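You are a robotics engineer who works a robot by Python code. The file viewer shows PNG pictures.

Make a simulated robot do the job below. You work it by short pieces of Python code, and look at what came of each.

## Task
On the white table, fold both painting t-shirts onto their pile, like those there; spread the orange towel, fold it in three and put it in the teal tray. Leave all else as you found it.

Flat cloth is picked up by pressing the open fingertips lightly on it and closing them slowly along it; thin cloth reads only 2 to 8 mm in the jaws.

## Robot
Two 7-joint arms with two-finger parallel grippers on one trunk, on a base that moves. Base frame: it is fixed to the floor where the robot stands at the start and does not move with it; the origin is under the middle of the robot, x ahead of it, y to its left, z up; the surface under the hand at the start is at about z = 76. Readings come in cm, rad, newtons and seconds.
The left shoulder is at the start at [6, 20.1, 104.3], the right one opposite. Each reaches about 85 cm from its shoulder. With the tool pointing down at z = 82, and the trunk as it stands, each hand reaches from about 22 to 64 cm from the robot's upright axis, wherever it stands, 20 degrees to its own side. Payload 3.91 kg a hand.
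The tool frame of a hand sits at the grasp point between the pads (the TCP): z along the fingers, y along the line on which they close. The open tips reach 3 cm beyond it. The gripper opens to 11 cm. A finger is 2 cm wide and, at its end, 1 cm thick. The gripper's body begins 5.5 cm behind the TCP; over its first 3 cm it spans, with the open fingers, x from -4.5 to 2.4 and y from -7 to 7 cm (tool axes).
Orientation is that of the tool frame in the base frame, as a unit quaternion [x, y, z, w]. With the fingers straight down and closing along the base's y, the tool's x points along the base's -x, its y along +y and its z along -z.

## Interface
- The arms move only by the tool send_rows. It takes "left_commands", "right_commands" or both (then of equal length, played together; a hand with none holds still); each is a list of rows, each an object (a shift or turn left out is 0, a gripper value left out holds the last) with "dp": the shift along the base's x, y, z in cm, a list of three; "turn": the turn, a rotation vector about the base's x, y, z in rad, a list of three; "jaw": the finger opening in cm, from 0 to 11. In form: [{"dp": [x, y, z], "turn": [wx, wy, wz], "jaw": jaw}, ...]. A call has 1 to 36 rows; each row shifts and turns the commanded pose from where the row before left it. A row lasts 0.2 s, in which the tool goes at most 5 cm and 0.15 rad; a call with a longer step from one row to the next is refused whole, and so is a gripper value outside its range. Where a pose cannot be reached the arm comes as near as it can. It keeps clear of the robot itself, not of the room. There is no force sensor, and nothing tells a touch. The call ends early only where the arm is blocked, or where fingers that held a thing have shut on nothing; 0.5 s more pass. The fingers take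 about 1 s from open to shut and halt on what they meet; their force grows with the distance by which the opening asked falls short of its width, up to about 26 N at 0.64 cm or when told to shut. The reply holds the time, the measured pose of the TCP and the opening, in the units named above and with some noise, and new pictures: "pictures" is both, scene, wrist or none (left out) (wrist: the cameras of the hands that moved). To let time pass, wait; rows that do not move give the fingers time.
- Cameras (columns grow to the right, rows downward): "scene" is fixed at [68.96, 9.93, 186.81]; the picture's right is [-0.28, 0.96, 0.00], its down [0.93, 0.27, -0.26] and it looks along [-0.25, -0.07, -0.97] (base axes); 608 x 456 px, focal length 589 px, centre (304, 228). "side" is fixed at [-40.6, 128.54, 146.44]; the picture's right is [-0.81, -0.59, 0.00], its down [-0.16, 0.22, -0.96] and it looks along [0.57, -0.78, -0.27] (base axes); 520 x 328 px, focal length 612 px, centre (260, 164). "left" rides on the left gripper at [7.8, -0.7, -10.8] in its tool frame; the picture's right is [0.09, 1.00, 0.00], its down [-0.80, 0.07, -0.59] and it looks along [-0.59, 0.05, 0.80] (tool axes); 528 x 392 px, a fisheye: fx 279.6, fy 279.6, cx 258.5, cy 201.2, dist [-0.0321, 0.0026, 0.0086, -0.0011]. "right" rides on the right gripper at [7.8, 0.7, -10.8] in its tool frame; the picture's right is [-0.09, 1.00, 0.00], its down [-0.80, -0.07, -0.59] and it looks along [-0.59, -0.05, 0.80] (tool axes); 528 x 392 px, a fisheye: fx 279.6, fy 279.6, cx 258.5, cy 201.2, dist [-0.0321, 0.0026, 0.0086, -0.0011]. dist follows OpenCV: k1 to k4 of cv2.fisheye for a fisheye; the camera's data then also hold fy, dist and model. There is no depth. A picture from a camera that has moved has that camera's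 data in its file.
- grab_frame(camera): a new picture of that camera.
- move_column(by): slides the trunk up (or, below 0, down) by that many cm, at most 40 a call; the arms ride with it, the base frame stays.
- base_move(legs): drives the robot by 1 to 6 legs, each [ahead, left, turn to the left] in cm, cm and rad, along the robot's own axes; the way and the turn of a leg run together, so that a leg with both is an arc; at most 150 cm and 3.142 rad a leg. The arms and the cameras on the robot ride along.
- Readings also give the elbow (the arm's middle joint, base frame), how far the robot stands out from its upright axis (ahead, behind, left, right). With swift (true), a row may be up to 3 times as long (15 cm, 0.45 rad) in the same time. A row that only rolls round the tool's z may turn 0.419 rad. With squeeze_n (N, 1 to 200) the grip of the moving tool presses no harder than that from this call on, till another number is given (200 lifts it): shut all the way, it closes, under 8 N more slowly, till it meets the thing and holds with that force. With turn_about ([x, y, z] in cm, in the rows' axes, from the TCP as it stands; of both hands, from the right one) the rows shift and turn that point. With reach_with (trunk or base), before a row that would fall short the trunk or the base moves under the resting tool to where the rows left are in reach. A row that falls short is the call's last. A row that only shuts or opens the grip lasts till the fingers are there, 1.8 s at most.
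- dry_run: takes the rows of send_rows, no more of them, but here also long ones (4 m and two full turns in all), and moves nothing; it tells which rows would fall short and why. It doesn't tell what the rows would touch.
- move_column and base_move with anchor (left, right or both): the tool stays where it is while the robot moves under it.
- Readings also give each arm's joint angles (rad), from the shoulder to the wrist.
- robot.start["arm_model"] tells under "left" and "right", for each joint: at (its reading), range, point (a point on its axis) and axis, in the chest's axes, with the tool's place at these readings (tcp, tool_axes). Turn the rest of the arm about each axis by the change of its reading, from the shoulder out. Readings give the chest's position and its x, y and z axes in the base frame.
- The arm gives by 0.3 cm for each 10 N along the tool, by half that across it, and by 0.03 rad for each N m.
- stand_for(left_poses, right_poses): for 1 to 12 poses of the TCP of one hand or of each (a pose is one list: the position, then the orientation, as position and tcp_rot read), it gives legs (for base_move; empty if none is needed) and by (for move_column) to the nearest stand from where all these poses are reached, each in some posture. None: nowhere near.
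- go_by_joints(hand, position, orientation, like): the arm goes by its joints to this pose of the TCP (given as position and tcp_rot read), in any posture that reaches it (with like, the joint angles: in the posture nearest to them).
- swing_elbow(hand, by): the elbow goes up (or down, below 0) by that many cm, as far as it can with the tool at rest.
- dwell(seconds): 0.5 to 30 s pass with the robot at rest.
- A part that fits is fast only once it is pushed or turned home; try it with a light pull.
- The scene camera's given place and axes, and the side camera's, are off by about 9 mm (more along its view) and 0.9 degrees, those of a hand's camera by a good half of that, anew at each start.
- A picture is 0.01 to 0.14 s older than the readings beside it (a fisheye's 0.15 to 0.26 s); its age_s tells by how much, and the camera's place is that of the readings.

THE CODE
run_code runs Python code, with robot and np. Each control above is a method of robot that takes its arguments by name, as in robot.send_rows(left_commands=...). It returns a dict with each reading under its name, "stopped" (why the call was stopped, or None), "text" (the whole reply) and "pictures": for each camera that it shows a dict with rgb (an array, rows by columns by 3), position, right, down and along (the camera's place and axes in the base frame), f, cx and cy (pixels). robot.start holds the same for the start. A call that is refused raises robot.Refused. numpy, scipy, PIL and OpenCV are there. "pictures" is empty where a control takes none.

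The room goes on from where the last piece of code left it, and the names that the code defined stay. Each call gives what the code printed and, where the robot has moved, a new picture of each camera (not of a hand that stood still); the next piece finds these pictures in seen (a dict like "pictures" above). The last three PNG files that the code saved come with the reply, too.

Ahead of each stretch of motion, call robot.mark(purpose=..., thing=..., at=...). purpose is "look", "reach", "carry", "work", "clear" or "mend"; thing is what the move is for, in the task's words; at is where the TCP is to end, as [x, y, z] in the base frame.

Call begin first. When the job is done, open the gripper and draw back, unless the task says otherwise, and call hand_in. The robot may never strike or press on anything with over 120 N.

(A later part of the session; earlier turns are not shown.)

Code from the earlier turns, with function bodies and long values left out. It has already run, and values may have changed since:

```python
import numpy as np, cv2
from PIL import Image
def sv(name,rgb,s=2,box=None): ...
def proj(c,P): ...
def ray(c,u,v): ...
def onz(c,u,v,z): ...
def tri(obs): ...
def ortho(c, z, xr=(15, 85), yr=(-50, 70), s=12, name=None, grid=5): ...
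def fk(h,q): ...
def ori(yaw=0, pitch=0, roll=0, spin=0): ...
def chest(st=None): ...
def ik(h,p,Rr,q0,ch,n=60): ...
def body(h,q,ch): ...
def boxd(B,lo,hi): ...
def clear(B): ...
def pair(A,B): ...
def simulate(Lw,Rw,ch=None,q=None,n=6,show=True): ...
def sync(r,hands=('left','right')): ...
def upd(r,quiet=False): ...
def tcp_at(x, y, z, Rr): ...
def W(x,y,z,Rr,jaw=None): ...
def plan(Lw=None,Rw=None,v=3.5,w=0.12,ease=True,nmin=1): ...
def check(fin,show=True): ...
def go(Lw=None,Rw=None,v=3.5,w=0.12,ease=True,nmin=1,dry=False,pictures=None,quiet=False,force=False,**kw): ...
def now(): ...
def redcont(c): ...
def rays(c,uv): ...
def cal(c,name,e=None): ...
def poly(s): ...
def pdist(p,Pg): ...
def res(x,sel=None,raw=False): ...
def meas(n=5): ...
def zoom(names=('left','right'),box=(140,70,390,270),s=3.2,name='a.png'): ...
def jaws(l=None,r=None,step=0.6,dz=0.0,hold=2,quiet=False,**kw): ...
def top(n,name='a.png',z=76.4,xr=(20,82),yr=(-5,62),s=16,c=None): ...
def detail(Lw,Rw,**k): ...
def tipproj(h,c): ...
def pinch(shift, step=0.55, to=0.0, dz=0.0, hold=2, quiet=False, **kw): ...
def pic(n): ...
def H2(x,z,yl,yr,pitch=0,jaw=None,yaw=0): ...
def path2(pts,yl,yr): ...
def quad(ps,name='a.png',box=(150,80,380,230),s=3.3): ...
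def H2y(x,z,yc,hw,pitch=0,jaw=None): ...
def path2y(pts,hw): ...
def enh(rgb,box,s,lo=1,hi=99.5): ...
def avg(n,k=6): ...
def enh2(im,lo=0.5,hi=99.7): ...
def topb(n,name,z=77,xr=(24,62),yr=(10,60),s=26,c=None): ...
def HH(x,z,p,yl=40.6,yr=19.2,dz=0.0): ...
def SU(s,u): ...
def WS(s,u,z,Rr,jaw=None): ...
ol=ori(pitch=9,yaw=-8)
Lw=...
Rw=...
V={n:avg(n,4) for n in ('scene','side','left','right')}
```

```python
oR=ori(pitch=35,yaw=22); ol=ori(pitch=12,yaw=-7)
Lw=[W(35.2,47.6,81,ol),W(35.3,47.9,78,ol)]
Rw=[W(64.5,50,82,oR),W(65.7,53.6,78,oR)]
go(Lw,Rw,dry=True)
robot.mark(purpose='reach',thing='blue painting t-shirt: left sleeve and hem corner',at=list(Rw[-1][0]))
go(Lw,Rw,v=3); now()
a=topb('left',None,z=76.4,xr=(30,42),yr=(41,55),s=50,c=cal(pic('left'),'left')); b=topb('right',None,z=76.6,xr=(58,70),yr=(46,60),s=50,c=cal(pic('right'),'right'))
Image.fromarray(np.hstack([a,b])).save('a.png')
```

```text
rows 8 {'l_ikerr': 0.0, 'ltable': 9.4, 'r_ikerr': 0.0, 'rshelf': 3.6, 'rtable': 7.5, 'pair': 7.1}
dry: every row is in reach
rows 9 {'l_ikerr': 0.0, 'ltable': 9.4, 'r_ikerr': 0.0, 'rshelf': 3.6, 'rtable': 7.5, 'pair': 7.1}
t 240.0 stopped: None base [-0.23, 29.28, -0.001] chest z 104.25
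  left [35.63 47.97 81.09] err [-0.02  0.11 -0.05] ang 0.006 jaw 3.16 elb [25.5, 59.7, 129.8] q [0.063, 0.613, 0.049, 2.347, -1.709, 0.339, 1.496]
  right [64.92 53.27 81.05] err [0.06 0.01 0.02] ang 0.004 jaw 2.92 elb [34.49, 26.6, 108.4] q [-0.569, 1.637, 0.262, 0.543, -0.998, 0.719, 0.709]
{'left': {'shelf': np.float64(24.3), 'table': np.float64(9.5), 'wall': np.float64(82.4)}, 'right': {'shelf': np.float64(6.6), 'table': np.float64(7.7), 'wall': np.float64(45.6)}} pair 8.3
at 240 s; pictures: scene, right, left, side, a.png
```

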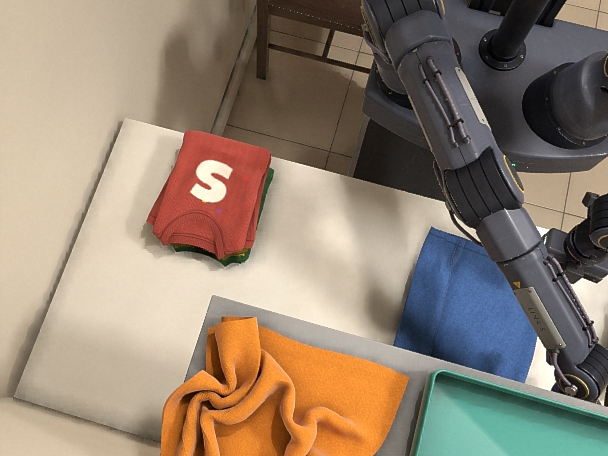

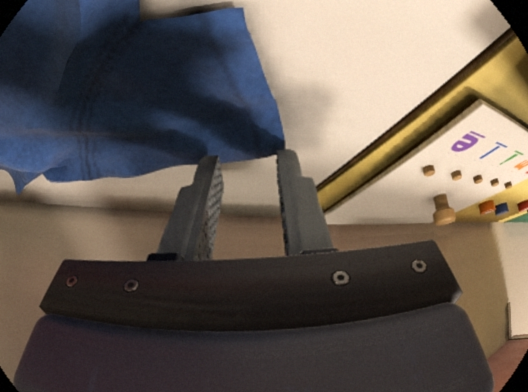

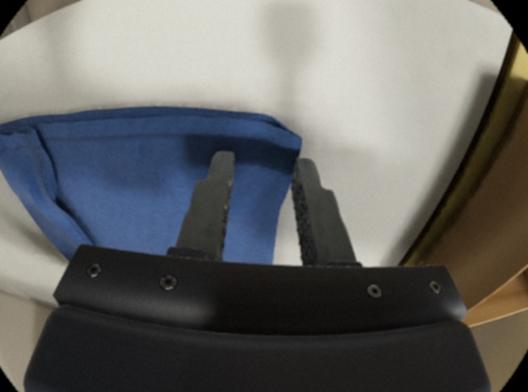

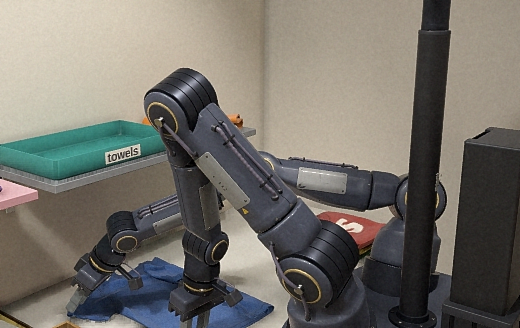

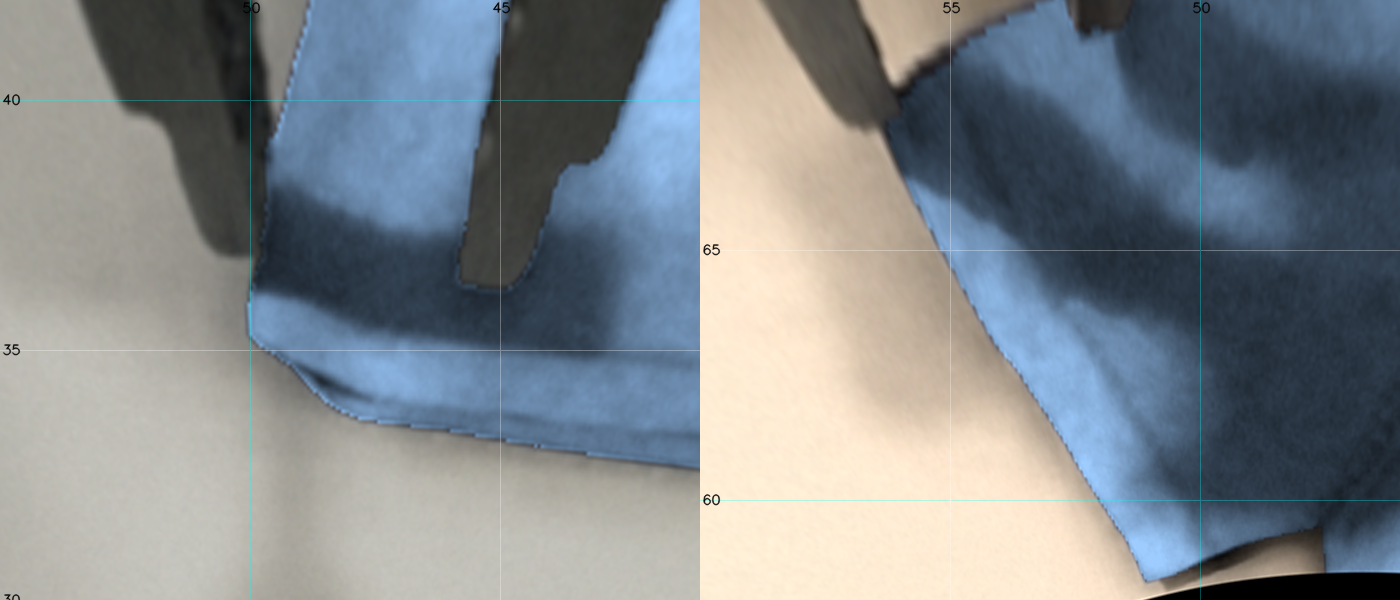

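```python
robot.mark(purpose='work',thing='blue painting t-shirt: pinch left sleeve and hem corner',at=list(tcp_at(65.7,53.4,76.1,oR)))
go([W(34.9,47.9,76.12,ol)],[W(65.7,53.4,76.08,oR)],v=0.9,quiet=True)
pa={h:pic(h) for h in ('left','right')}
pinch({'left':[-0.12,-1.0,0],'right':[0.37,-0.93,0]})
quad([pa,{h:pic(h) for h in ('left','right')}])
```

```text
t 243.8 stopped: None base [-0.23, 29.28, -0.001] chest z 104.25
  left [35.07 46.99 79.34] err [-0.06  0.13  0.08] ang 0.006 jaw 0.38 elb [27.7, 60.1, 127.8] q [0.105, 0.696, 0.11, 2.358, -1.923, 0.408, 1.719]
  right [65.2  52.21 79.23] err [-0.03  0.08  0.12] ang 0.002 jaw 0.19 elb [34.9, 26.1, 107.89] q [-0.546, 1.646, 0.236, 0.576, -1.007, 0.667, 0.731]
at 244 s; pictures: scene, right, left, side, a.png
```

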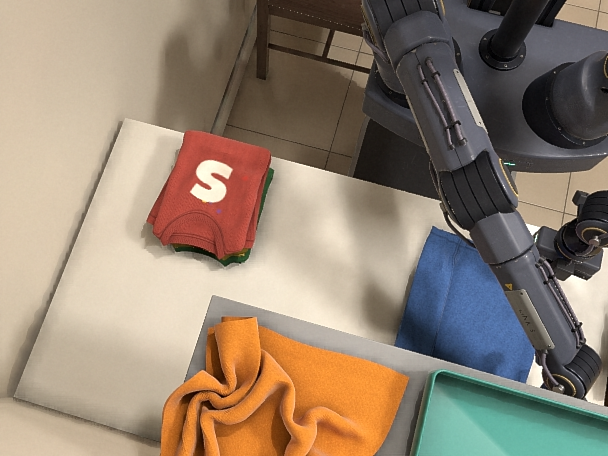

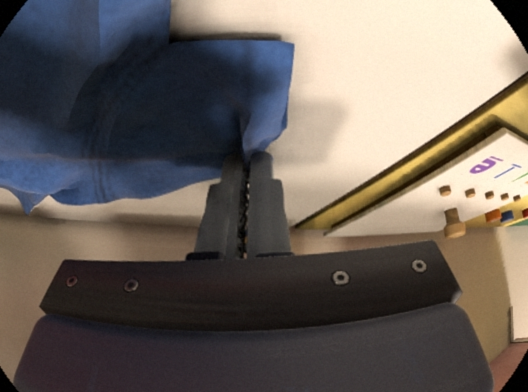

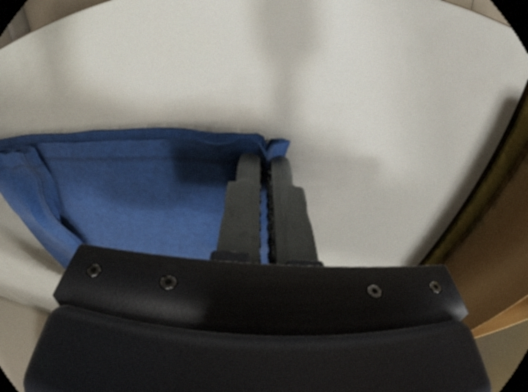

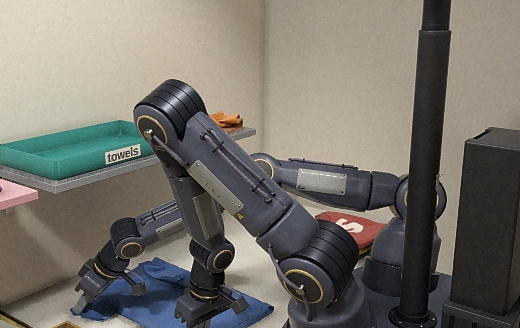

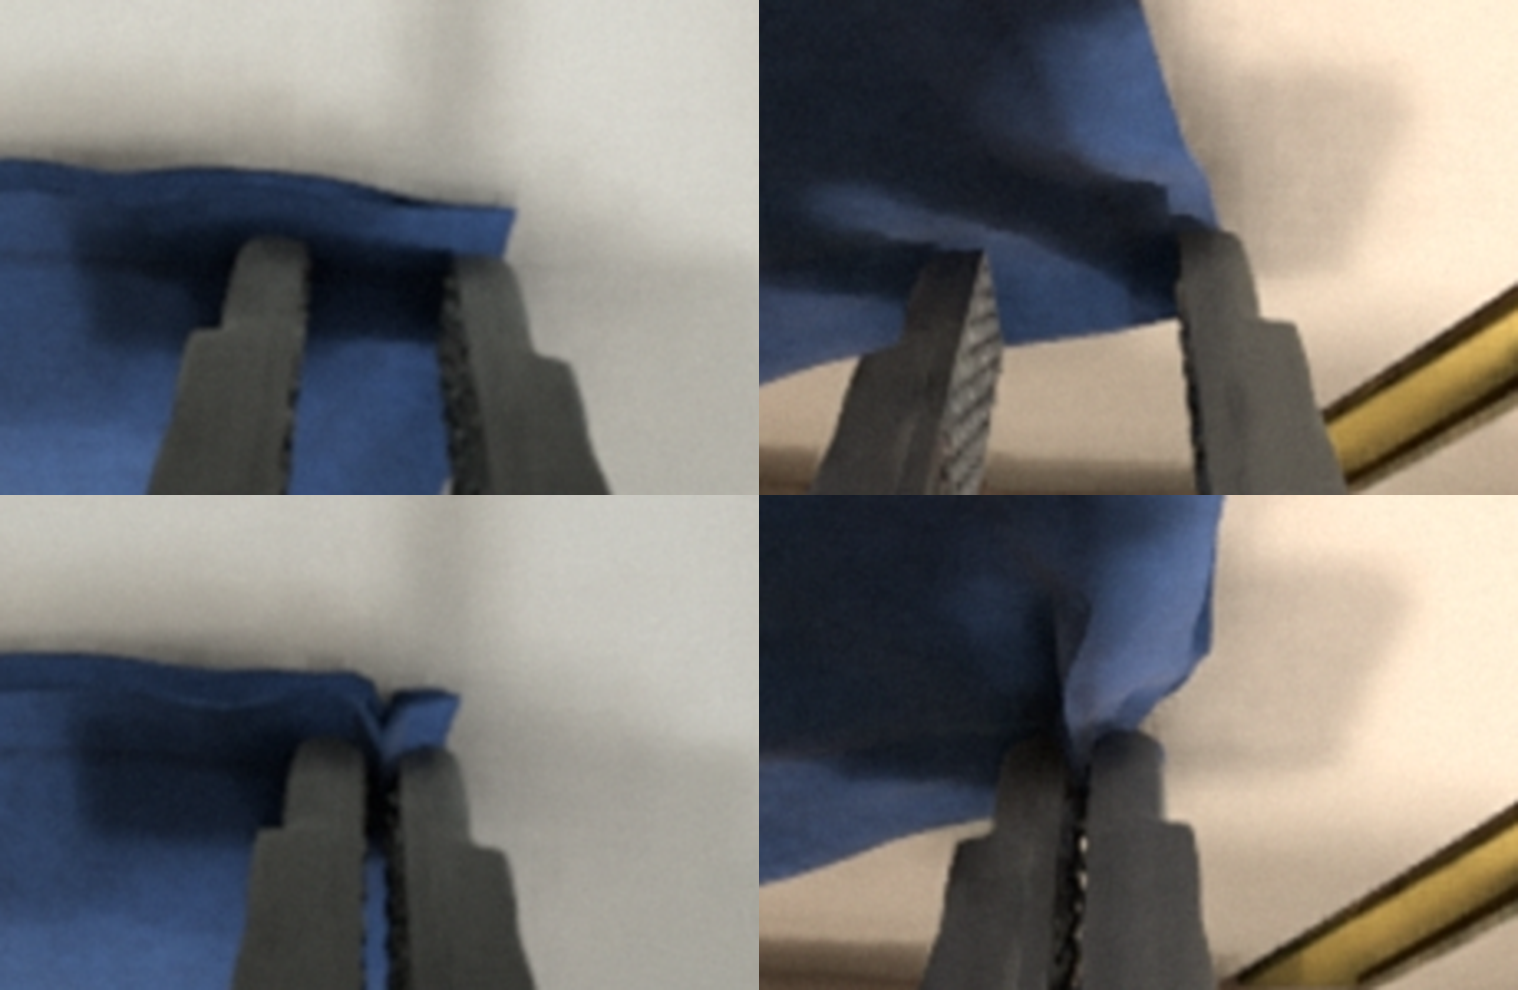

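```python
Rw=[W(65.9,50,80.8,ori(pitch=36,yaw=19)),W(65.5,40.5,86.6,ori(pitch=40,yaw=8,roll=8)),W(65,31.5,83.5,ori(pitch=37,yaw=-5,roll=22)),W(64.8,27.6,79.2,ori(pitch=32,yaw=-12,roll=30))]
Lw=[W(34.7,46.3,78.6,ol),W(34.5,42.5,81.5,ori(pitch=11,yaw=-6,roll=5)),W(34.2,38.5,80.1,ori(pitch=9,yaw=-5,roll=16)),W(34.1,36.8,77.8,ori(pitch=7,yaw=-4,roll=26))]
robot.mark(purpose='work',thing='blue painting t-shirt: fold the left side in',at=list(Rw[-1][0]))
go(Lw,Rw,v=2.2); now()
sv('c.png',enh2(avg('side',3)['rgb']),6,(60,225,300,328))
topb('scene','b.png',z=76.8,xr=(24,58),yr=(12,58),s=22,c=cal(pic('scene'),'scene'));
```

```text
rows 17 {'l_ikerr': 0.0, 'ltable': 6.5, 'r_ikerr': 0.0, 'rshelf': 3.1, 'rtable': 6.3, 'pair': 7.8}
t 248.5 stopped: None base [-0.23, 29.28, -0.001] chest z 104.26
  left [34.3  35.54 80.44] err [-0.06  0.11 -0.12] ang 0.004 jaw 0.38 elb [31.5, 42.7, 125.7] q [-0.483, 1.011, 0.19, 2.053, -1.192, 0.986, 1.632]
  right [63.76 26.28 81.86] err [ 0.01  0.03 -0.  ] ang 0.002 jaw 0.19 elb [32.8, 19.1, 122.3] q [-0.536, 1.164, -0.538, 1.529, -1.037, -0.284, 1.81]
{'left': {'shelf': np.float64(23.7), 'table': np.float64(6.5), 'wall': np.float64(64.4)}, 'right': {'shelf': np.float64(8.6), 'table': np.float64(6.3), 'wall': np.float64(45.5)}} pair 7.4
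at 249 s; pictures: scene, right, left, side, c.png, b.png
```

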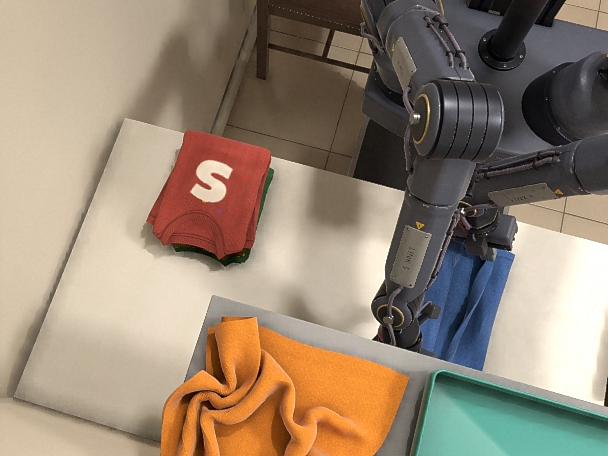

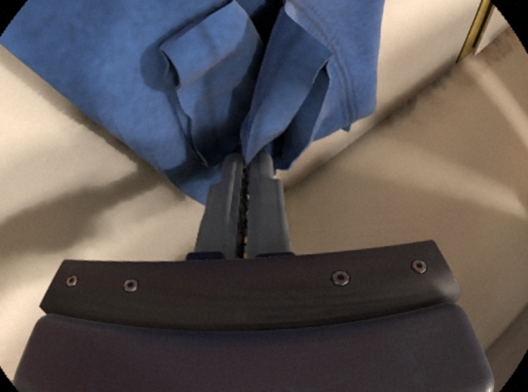

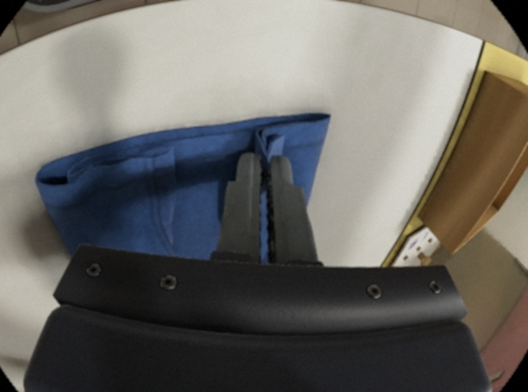

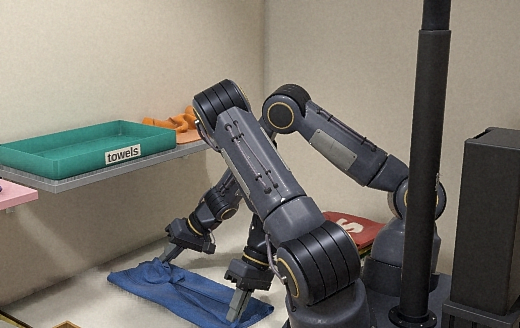

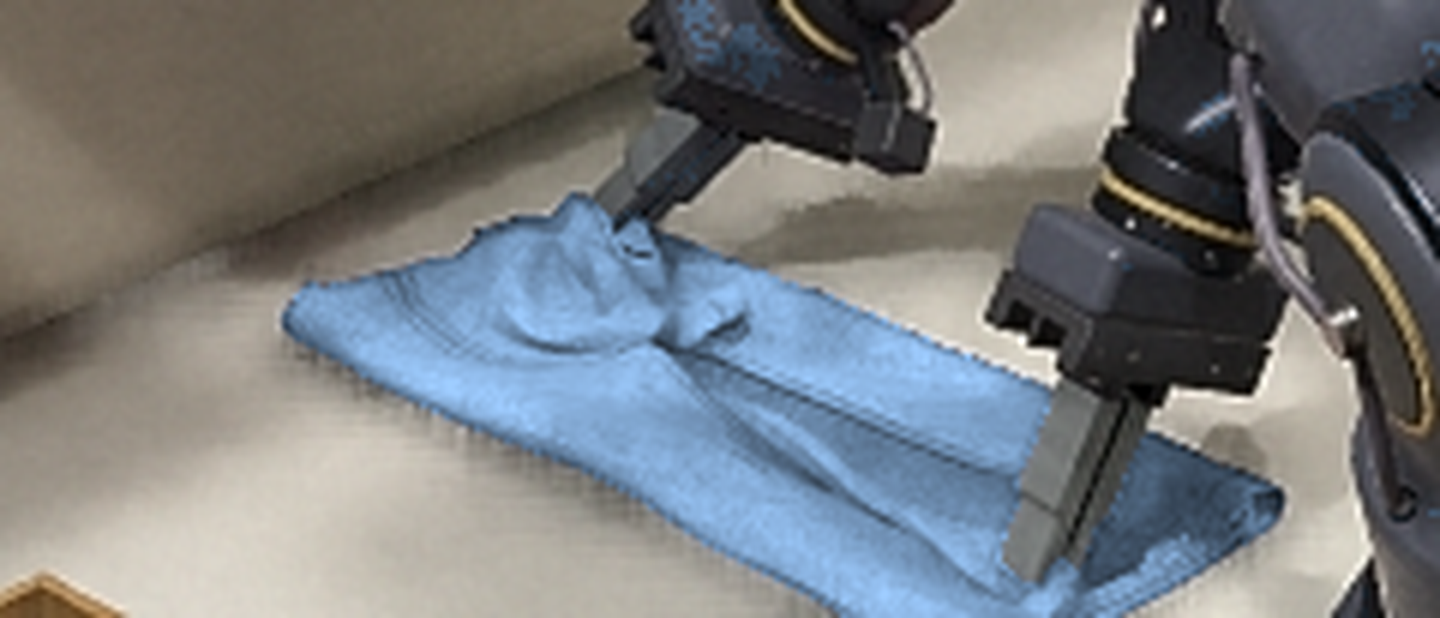

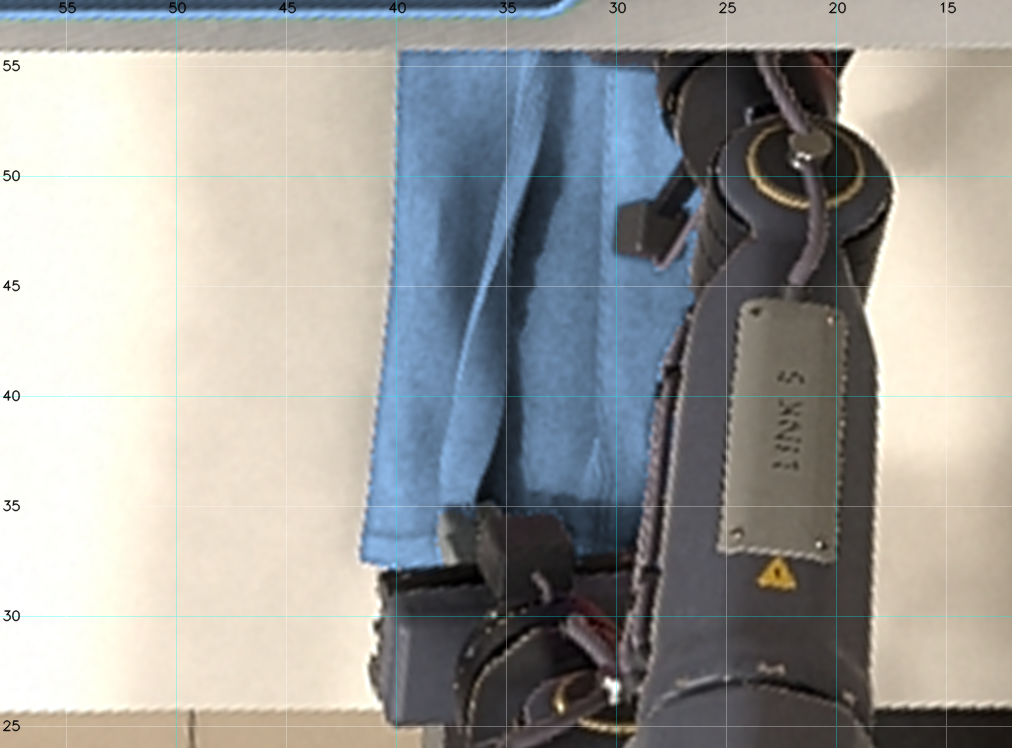

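```python
robot.mark(purpose='clear',thing='blue painting t-shirt: let go of the left side',at=list(tcp_at(56,22,86,ori(pitch=24))))
jaws(2.4,2.8,step=0.9,hold=1,quiet=True)
Rw=[W(63.5,24.5,78.7,ori(pitch=32,yaw=-9,roll=16)),W(62,21.5,79.0,ori(pitch=30,yaw=-4,roll=8)),W(57,23,87,ori(pitch=22,yaw=10),3.2)]
Lw=[W(34.0,33.9,77.4,ori(pitch=7,yaw=-4,roll=13)),W(34.0,31.6,77.7,ori(pitch=6,yaw=-4,roll=5)),W(34,35,85,ori(pitch=3,yaw=-20),3.2)]
go(Lw,Rw,v=[1.4,1.6,3],quiet=True)
mid=cal(avg('right',3),'right')
topb('right','a.png',z=77,xr=(48,78),yr=(16,48),s=30,c=mid)
sv('c.png',enh2(avg('side',3)['rgb']),6,(60,225,300,328))
```

```text
at 259 s; pictures: scene, right, left, side, a.png, c.png
```

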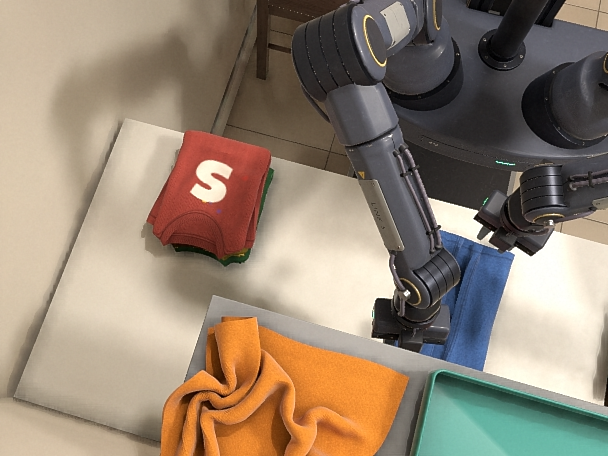

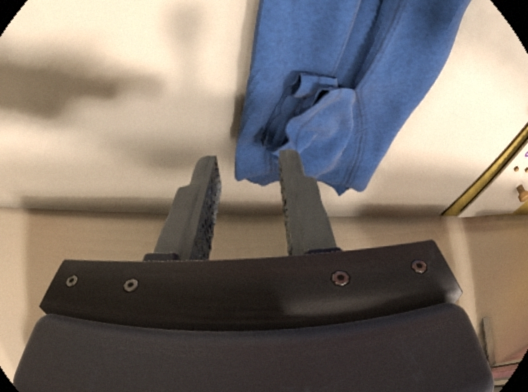

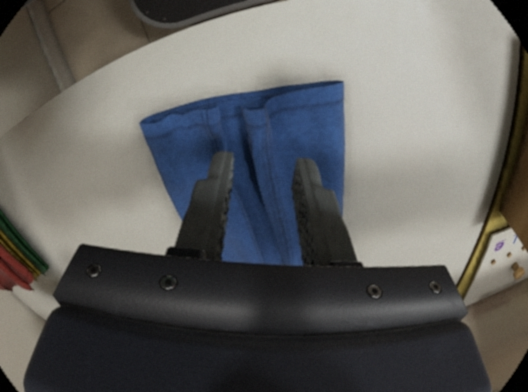

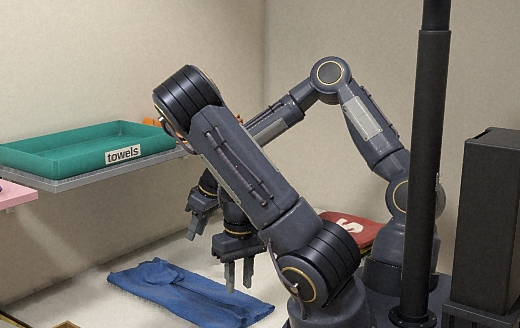

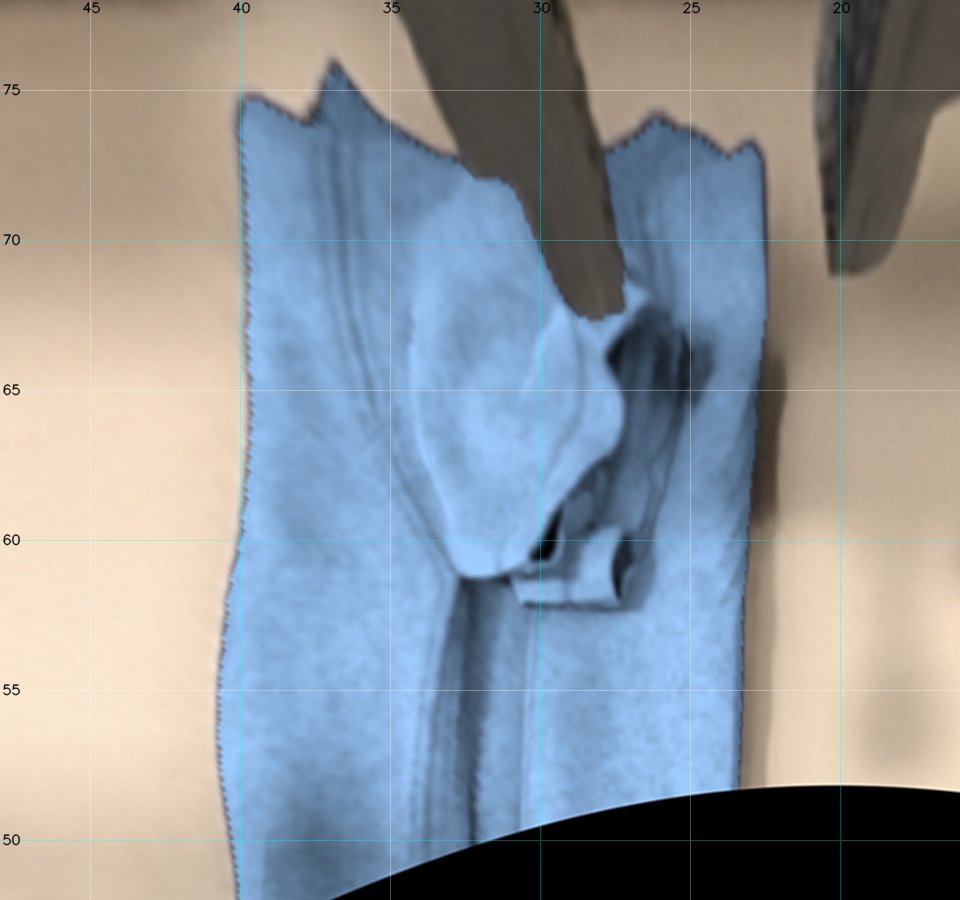

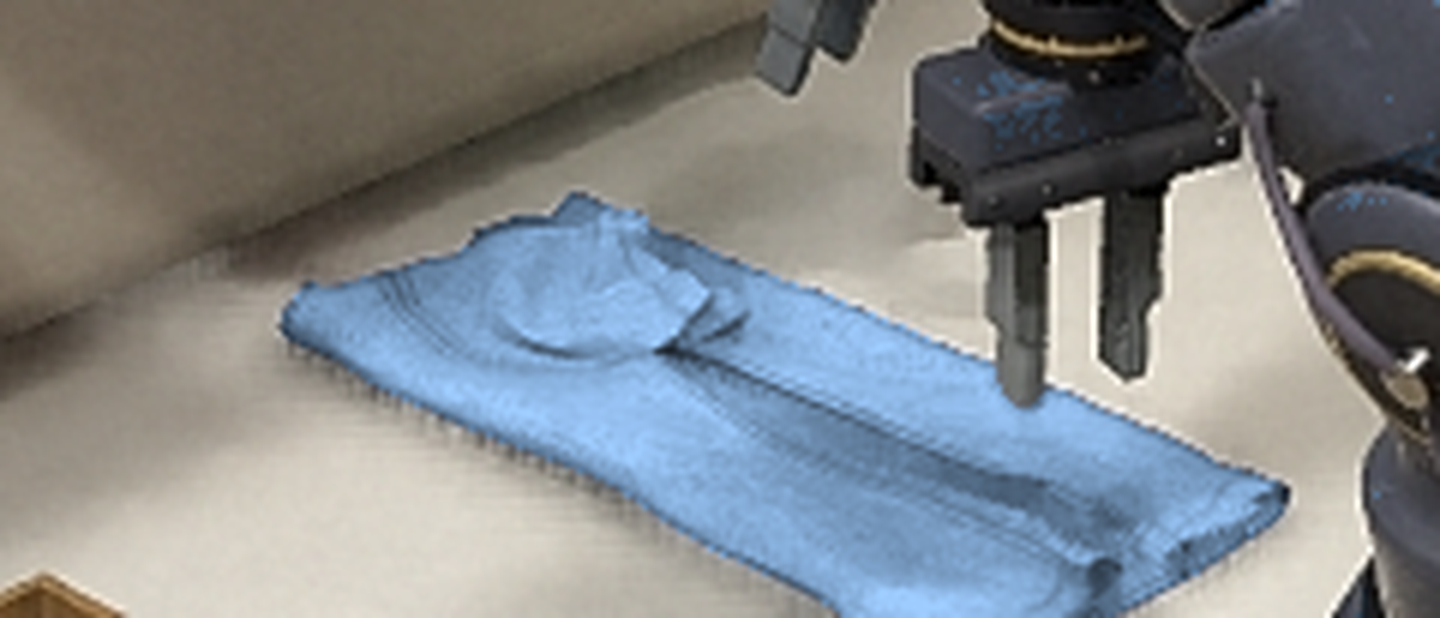

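```python
oLs,oRs=ori(yaw=-93),ori(yaw=87)
robot.mark(purpose='reach',thing='blue painting t-shirt: hem corners',at=list(tcp_at(34,26.2,79,oRs)))
go([W(34.6,40.0,81.5,oLs)],[W(34,26.0,81.5,oRs)]); now()
V={n:avg(n,3) for n in ('scene','left','right')}; C={n:cal(V[n],n) for n in V}
a=topb('left',None,z=76.7,xr=(27,45),yr=(28,46),s=40); b=topb('right',None,z=76.7,xr=(27,45),yr=(20,38),s=40)
Image.fromarray(np.hstack([a,b])).save('a.png')
topb('scene','b.png',z=76.8,xr=(24,58),yr=(12,58),s=22);
```

```text
rows 14 {'l_ikerr': 0.0, 'r_ikerr': 0.0, 'rshelf': 5.0, 'pair': 2.7}
t 262.0 stopped: None base [-0.23, 29.28, -0.001] chest z 104.22
  left [34.58 40.08 84.46] err [-0.02  0.08 -0.04] ang 0.002 jaw 3.21 elb [28.5, 62.7, 125.6] q [0.241, 0.749, 0.646, 2.196, -1.155, 0.852, -0.307]
  right [33.94 26.   84.46] err [-0.06  0.   -0.04] ang 0.003 jaw 3.16 elb [31.3, 3.0, 126.0] q [-0.08, 0.846, 0.553, 2.094, -1.075, 0.836, -0.049]
{'left': {'shelf': np.float64(20.5), 'table': np.float64(13.0), 'wall': np.float64(77.0)}, 'right': {'shelf': np.float64(21.1), 'table': np.float64(13.0), 'wall': np.float64(39.7)}} pair 4.5
at 262 s; pictures: scene, right, left, side, a.png, b.png
```

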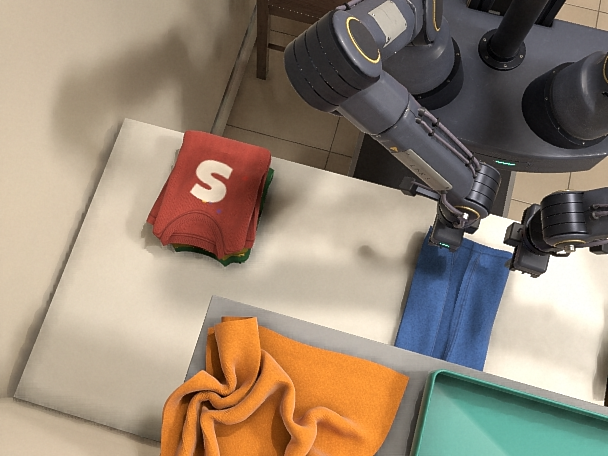

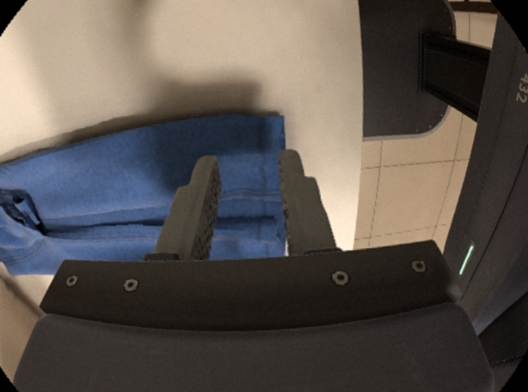

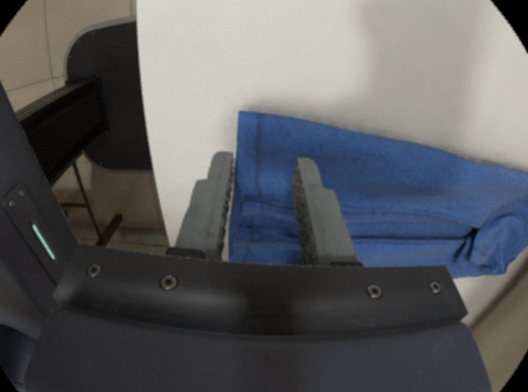

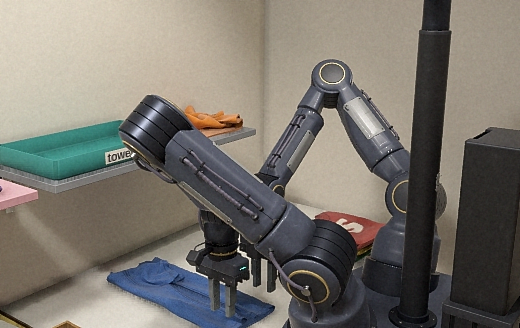

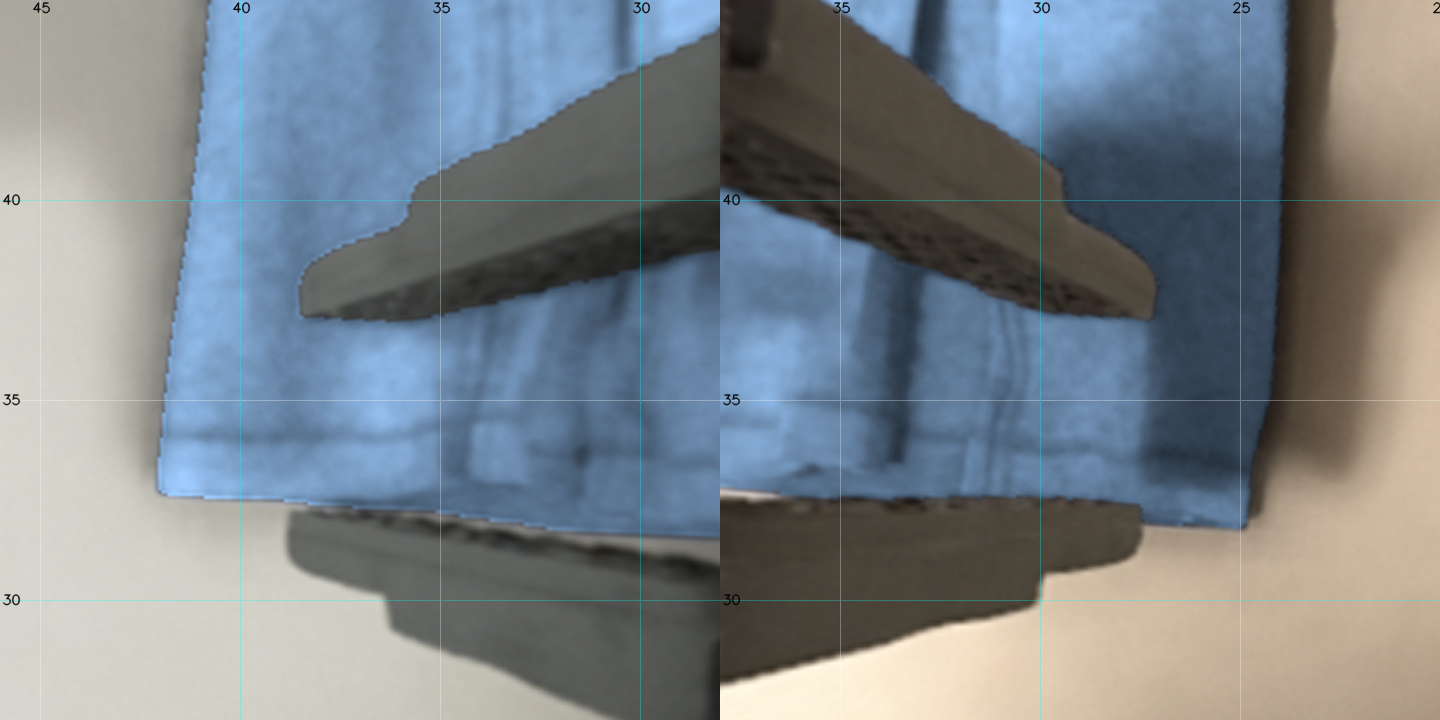

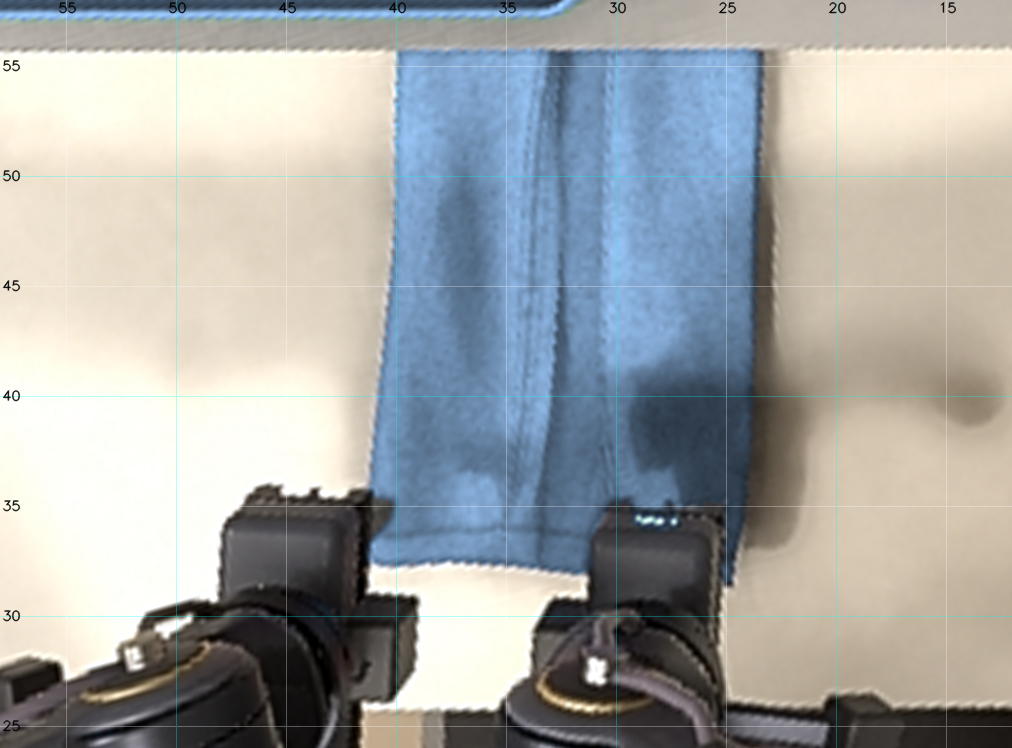

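```python
robot.mark(purpose='work',thing='blue painting t-shirt: pinch the hem corners',at=list(tcp_at(34.1,26.2,76.27,oRs)))
go([W(34.75,39.9,78,oLs),W(34.75,39.9,76.27,oLs)],[W(34.15,26.2,78,oRs),W(34.15,26.2,76.27,oRs)],v=[2.2,0.9],quiet=True)
pinch({'left':[0.6,0,0],'right':[0.6,0,0]})
quad([{h:pic(h) for h in ('left','right')}])
```

```text
t 266.5 stopped: None base [-0.24, 29.28, -0.001] chest z 104.27
  left [35.25 39.98 79.39] err [-0.1   0.08  0.12] ang 0.005 jaw 0.38 elb [31.9, 61.7, 122.1] q [0.222, 0.897, 0.536, 2.164, -1.353, 0.778, -0.192]
  right [34.65 26.27 79.41] err [-0.1   0.07  0.14] ang 0.005 jaw 0.24 elb [34.0, 5.2, 122.99] q [-0.108, 0.981, 0.44, 2.058, -1.216, 0.738, 0.026]
at 267 s; pictures: scene, right, left, side, a.png
```

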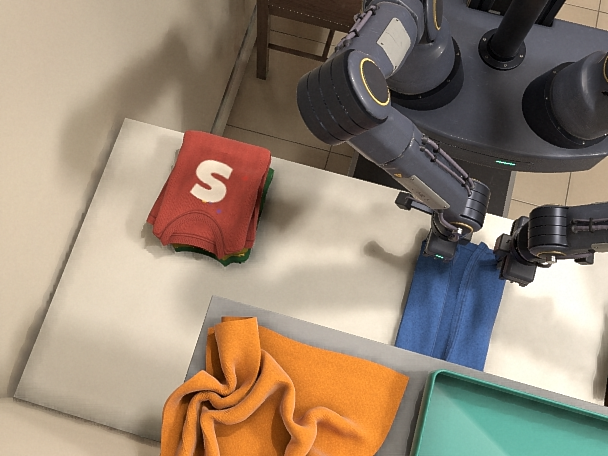

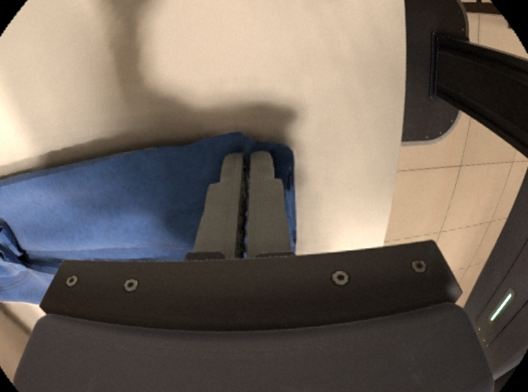

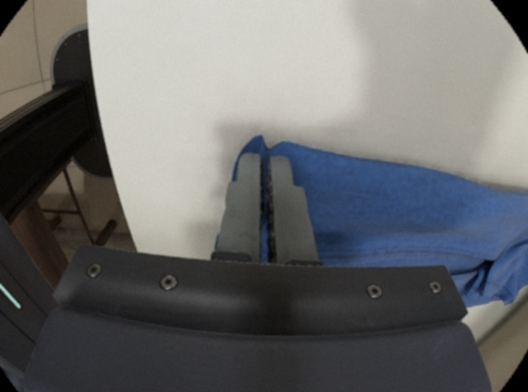

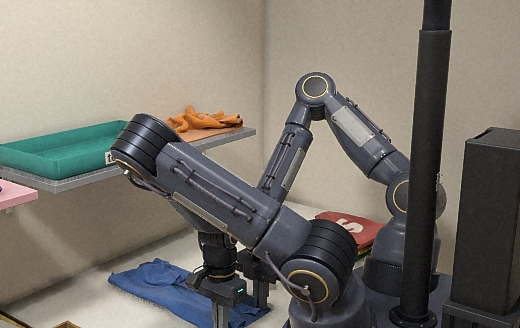

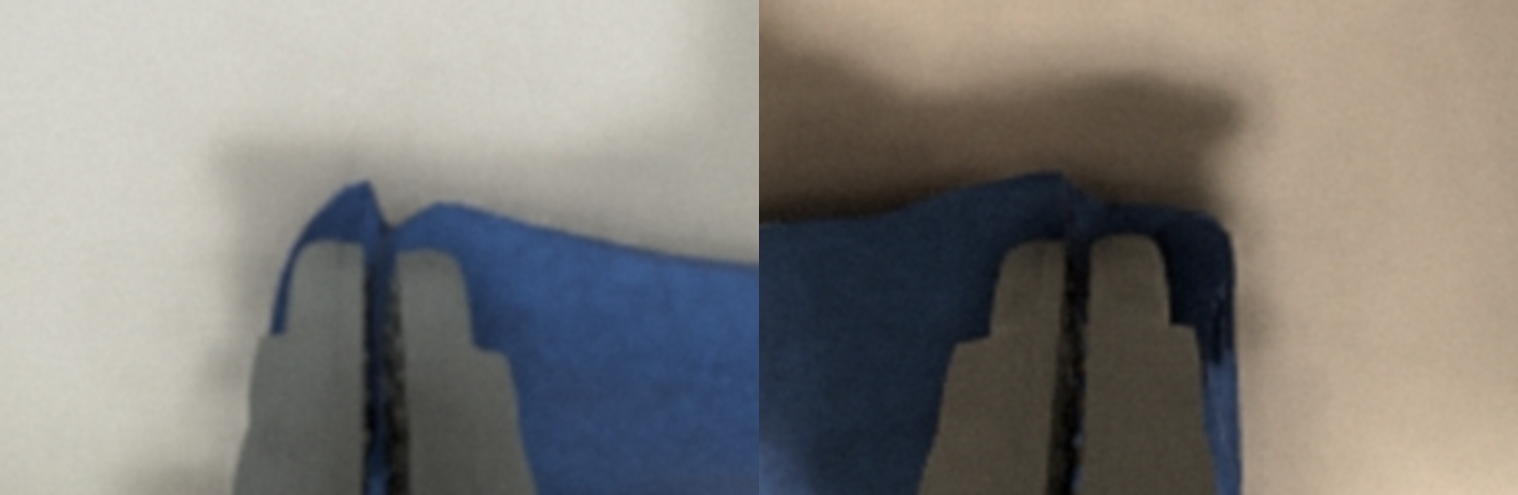

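```python
robot.mark(purpose='mend',thing='blue painting t-shirt: pinch the hem corners through all layers',at=list(tcp_at(34.1,26.2,76,oRs)))
pinch({'left':[-0.5,0,0],'right':[-0.5,0,0]},to=3.4,step=0.85,hold=1,quiet=True)
go([W(34.85,39.9,75.92,oLs)],[W(34.25,26.2,75.92,oRs)],v=0.4,ease=False)
pa={h:pic(h) for h in ('left','right')}
pinch({'left':[0.3,0,0],'right':[0.3,0,0]},step=0.45)
quad([pa,{h:pic(h) for h in ('left','right')}])
```

```text
rows 1 {'l_ikerr': 0.0, 'ltable': 7.4, 'r_ikerr': 0.0, 'rtable': 7.4, 'pair': 4.1}
t 273.3 stopped: None base [-0.23, 29.28, -0.001] chest z 104.32
  left [34.89 39.99 79.31] err [0.04 0.09 0.39] ang 0.008 jaw 3.38 elb [31.9, 61.5, 122.2] q [0.213, 0.897, 0.525, 2.176, -1.368, 0.771, -0.171]
  right [34.27 26.29 79.38] err [0.02 0.09 0.46] ang 0.009 jaw 3.35 elb [33.9, 5.4, 123.2] q [-0.117, 0.977, 0.431, 2.072, -1.232, 0.723, 0.058]
t 279.1 stopped: None base [-0.23, 29.28, -0.001] chest z 104.25
  left [35.2  39.95 79.32] err [0.05 0.05 0.4 ] ang 0.002 jaw 0.46 elb [31.9, 61.6, 122.1] q [0.216, 0.897, 0.531, 2.162, -1.349, 0.775, -0.192]
  right [34.55 26.33 79.36] err [0.   0.13 0.44] ang 0.006 jaw 0.24 elb [34.1, 5.0, 122.8] q [-0.101, 0.986, 0.452, 2.059, -1.232, 0.745, 0.047]
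at 279 s; pictures: scene, side, a.png
```

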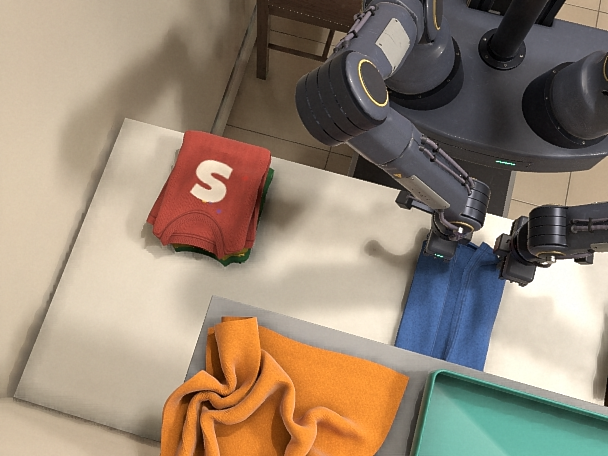

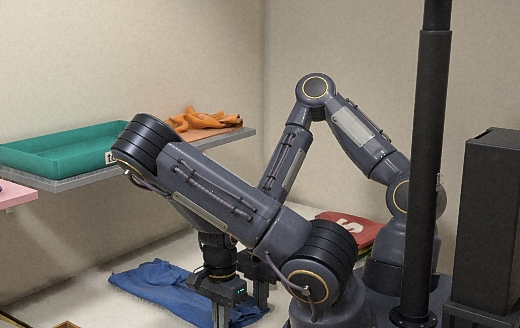

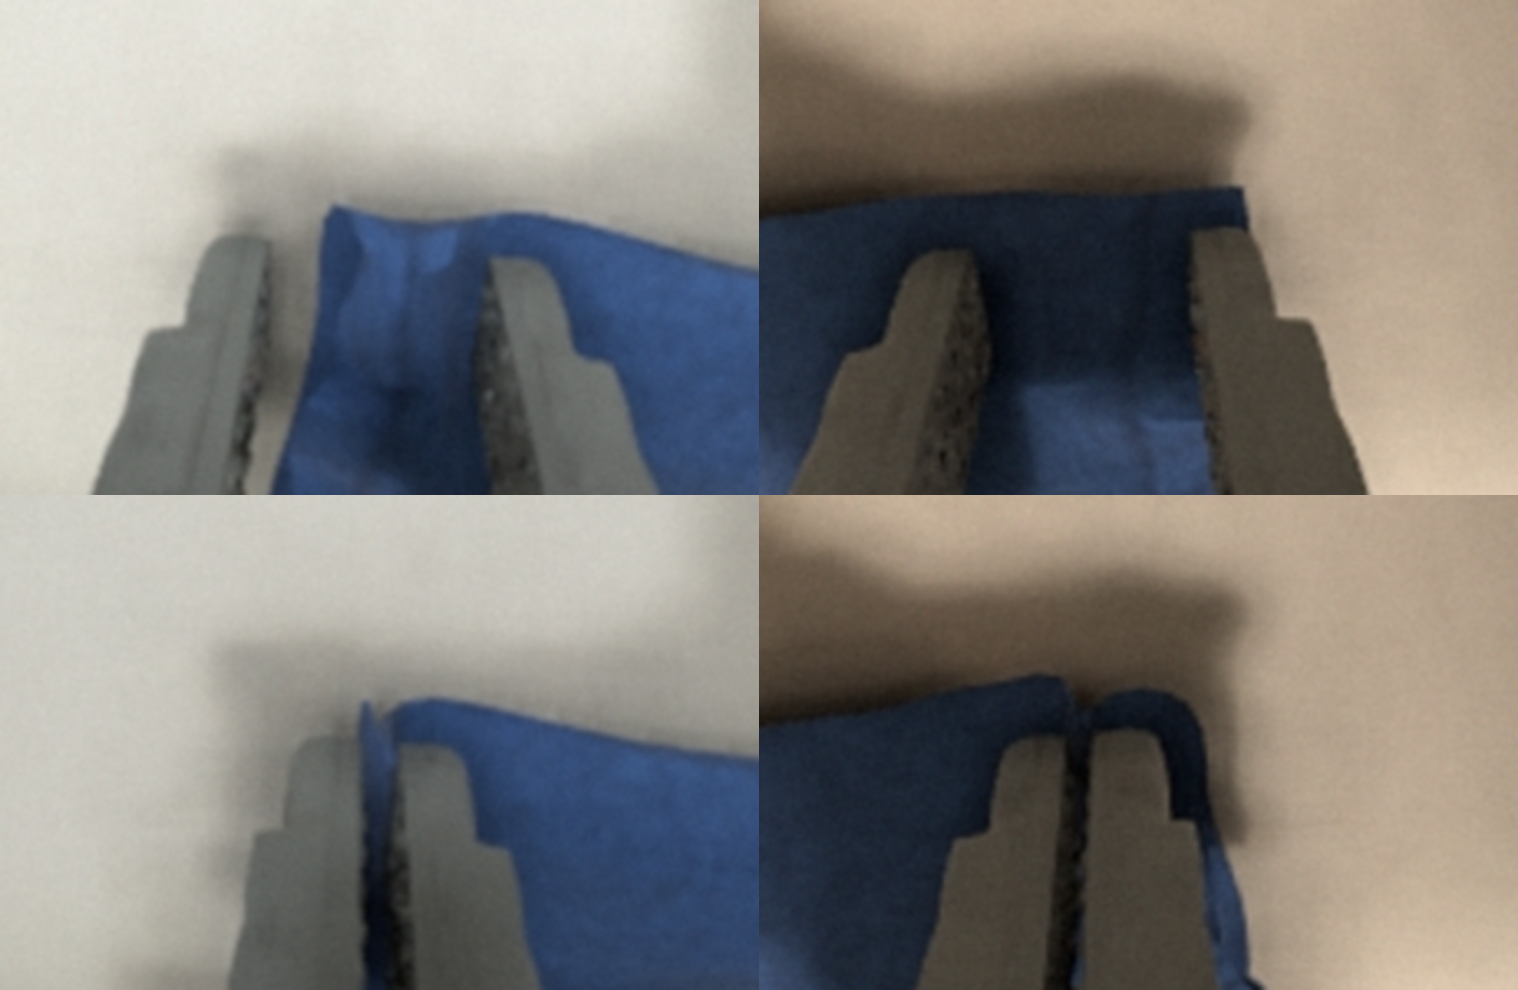

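```python
pinch({'right':[-0.3,0,0.3]},to=3.4,step=0.85,hold=1,quiet=True)
go(None,[W(33.9,26.2,77.2,oRs),W(33.35,26.2,77.1,oRs),W(33.35,26.2,76.0,oRs)],v=0.8,ease=False)
pa={h:pic(h) for h in ('left','right')}
quad([pa])
```

```text
rows 4 {'ltable': 7.9, 'r_ikerr': 0.0, 'rtable': 7.5, 'pair': 4.2}
t 282.1 stopped: None base [-0.24, 29.28, -0.001] chest z 104.27
  left [35.19 39.96 79.32] err [0.04 0.06 0.4 ] ang 0.008 jaw 0.46 elb [31.9, 61.6, 122.2] q [0.218, 0.895, 0.527, 2.168, -1.36, 0.77, -0.185]
  right [33.32 26.24 79.34] err [-0.03  0.04  0.34] ang 0.002 jaw 3.35 elb [33.9, 5.4, 123.1] q [-0.117, 0.979, 0.443, 2.094, -1.244, 0.728, 0.086]
at 282 s; pictures: scene, right, side, a.png
```

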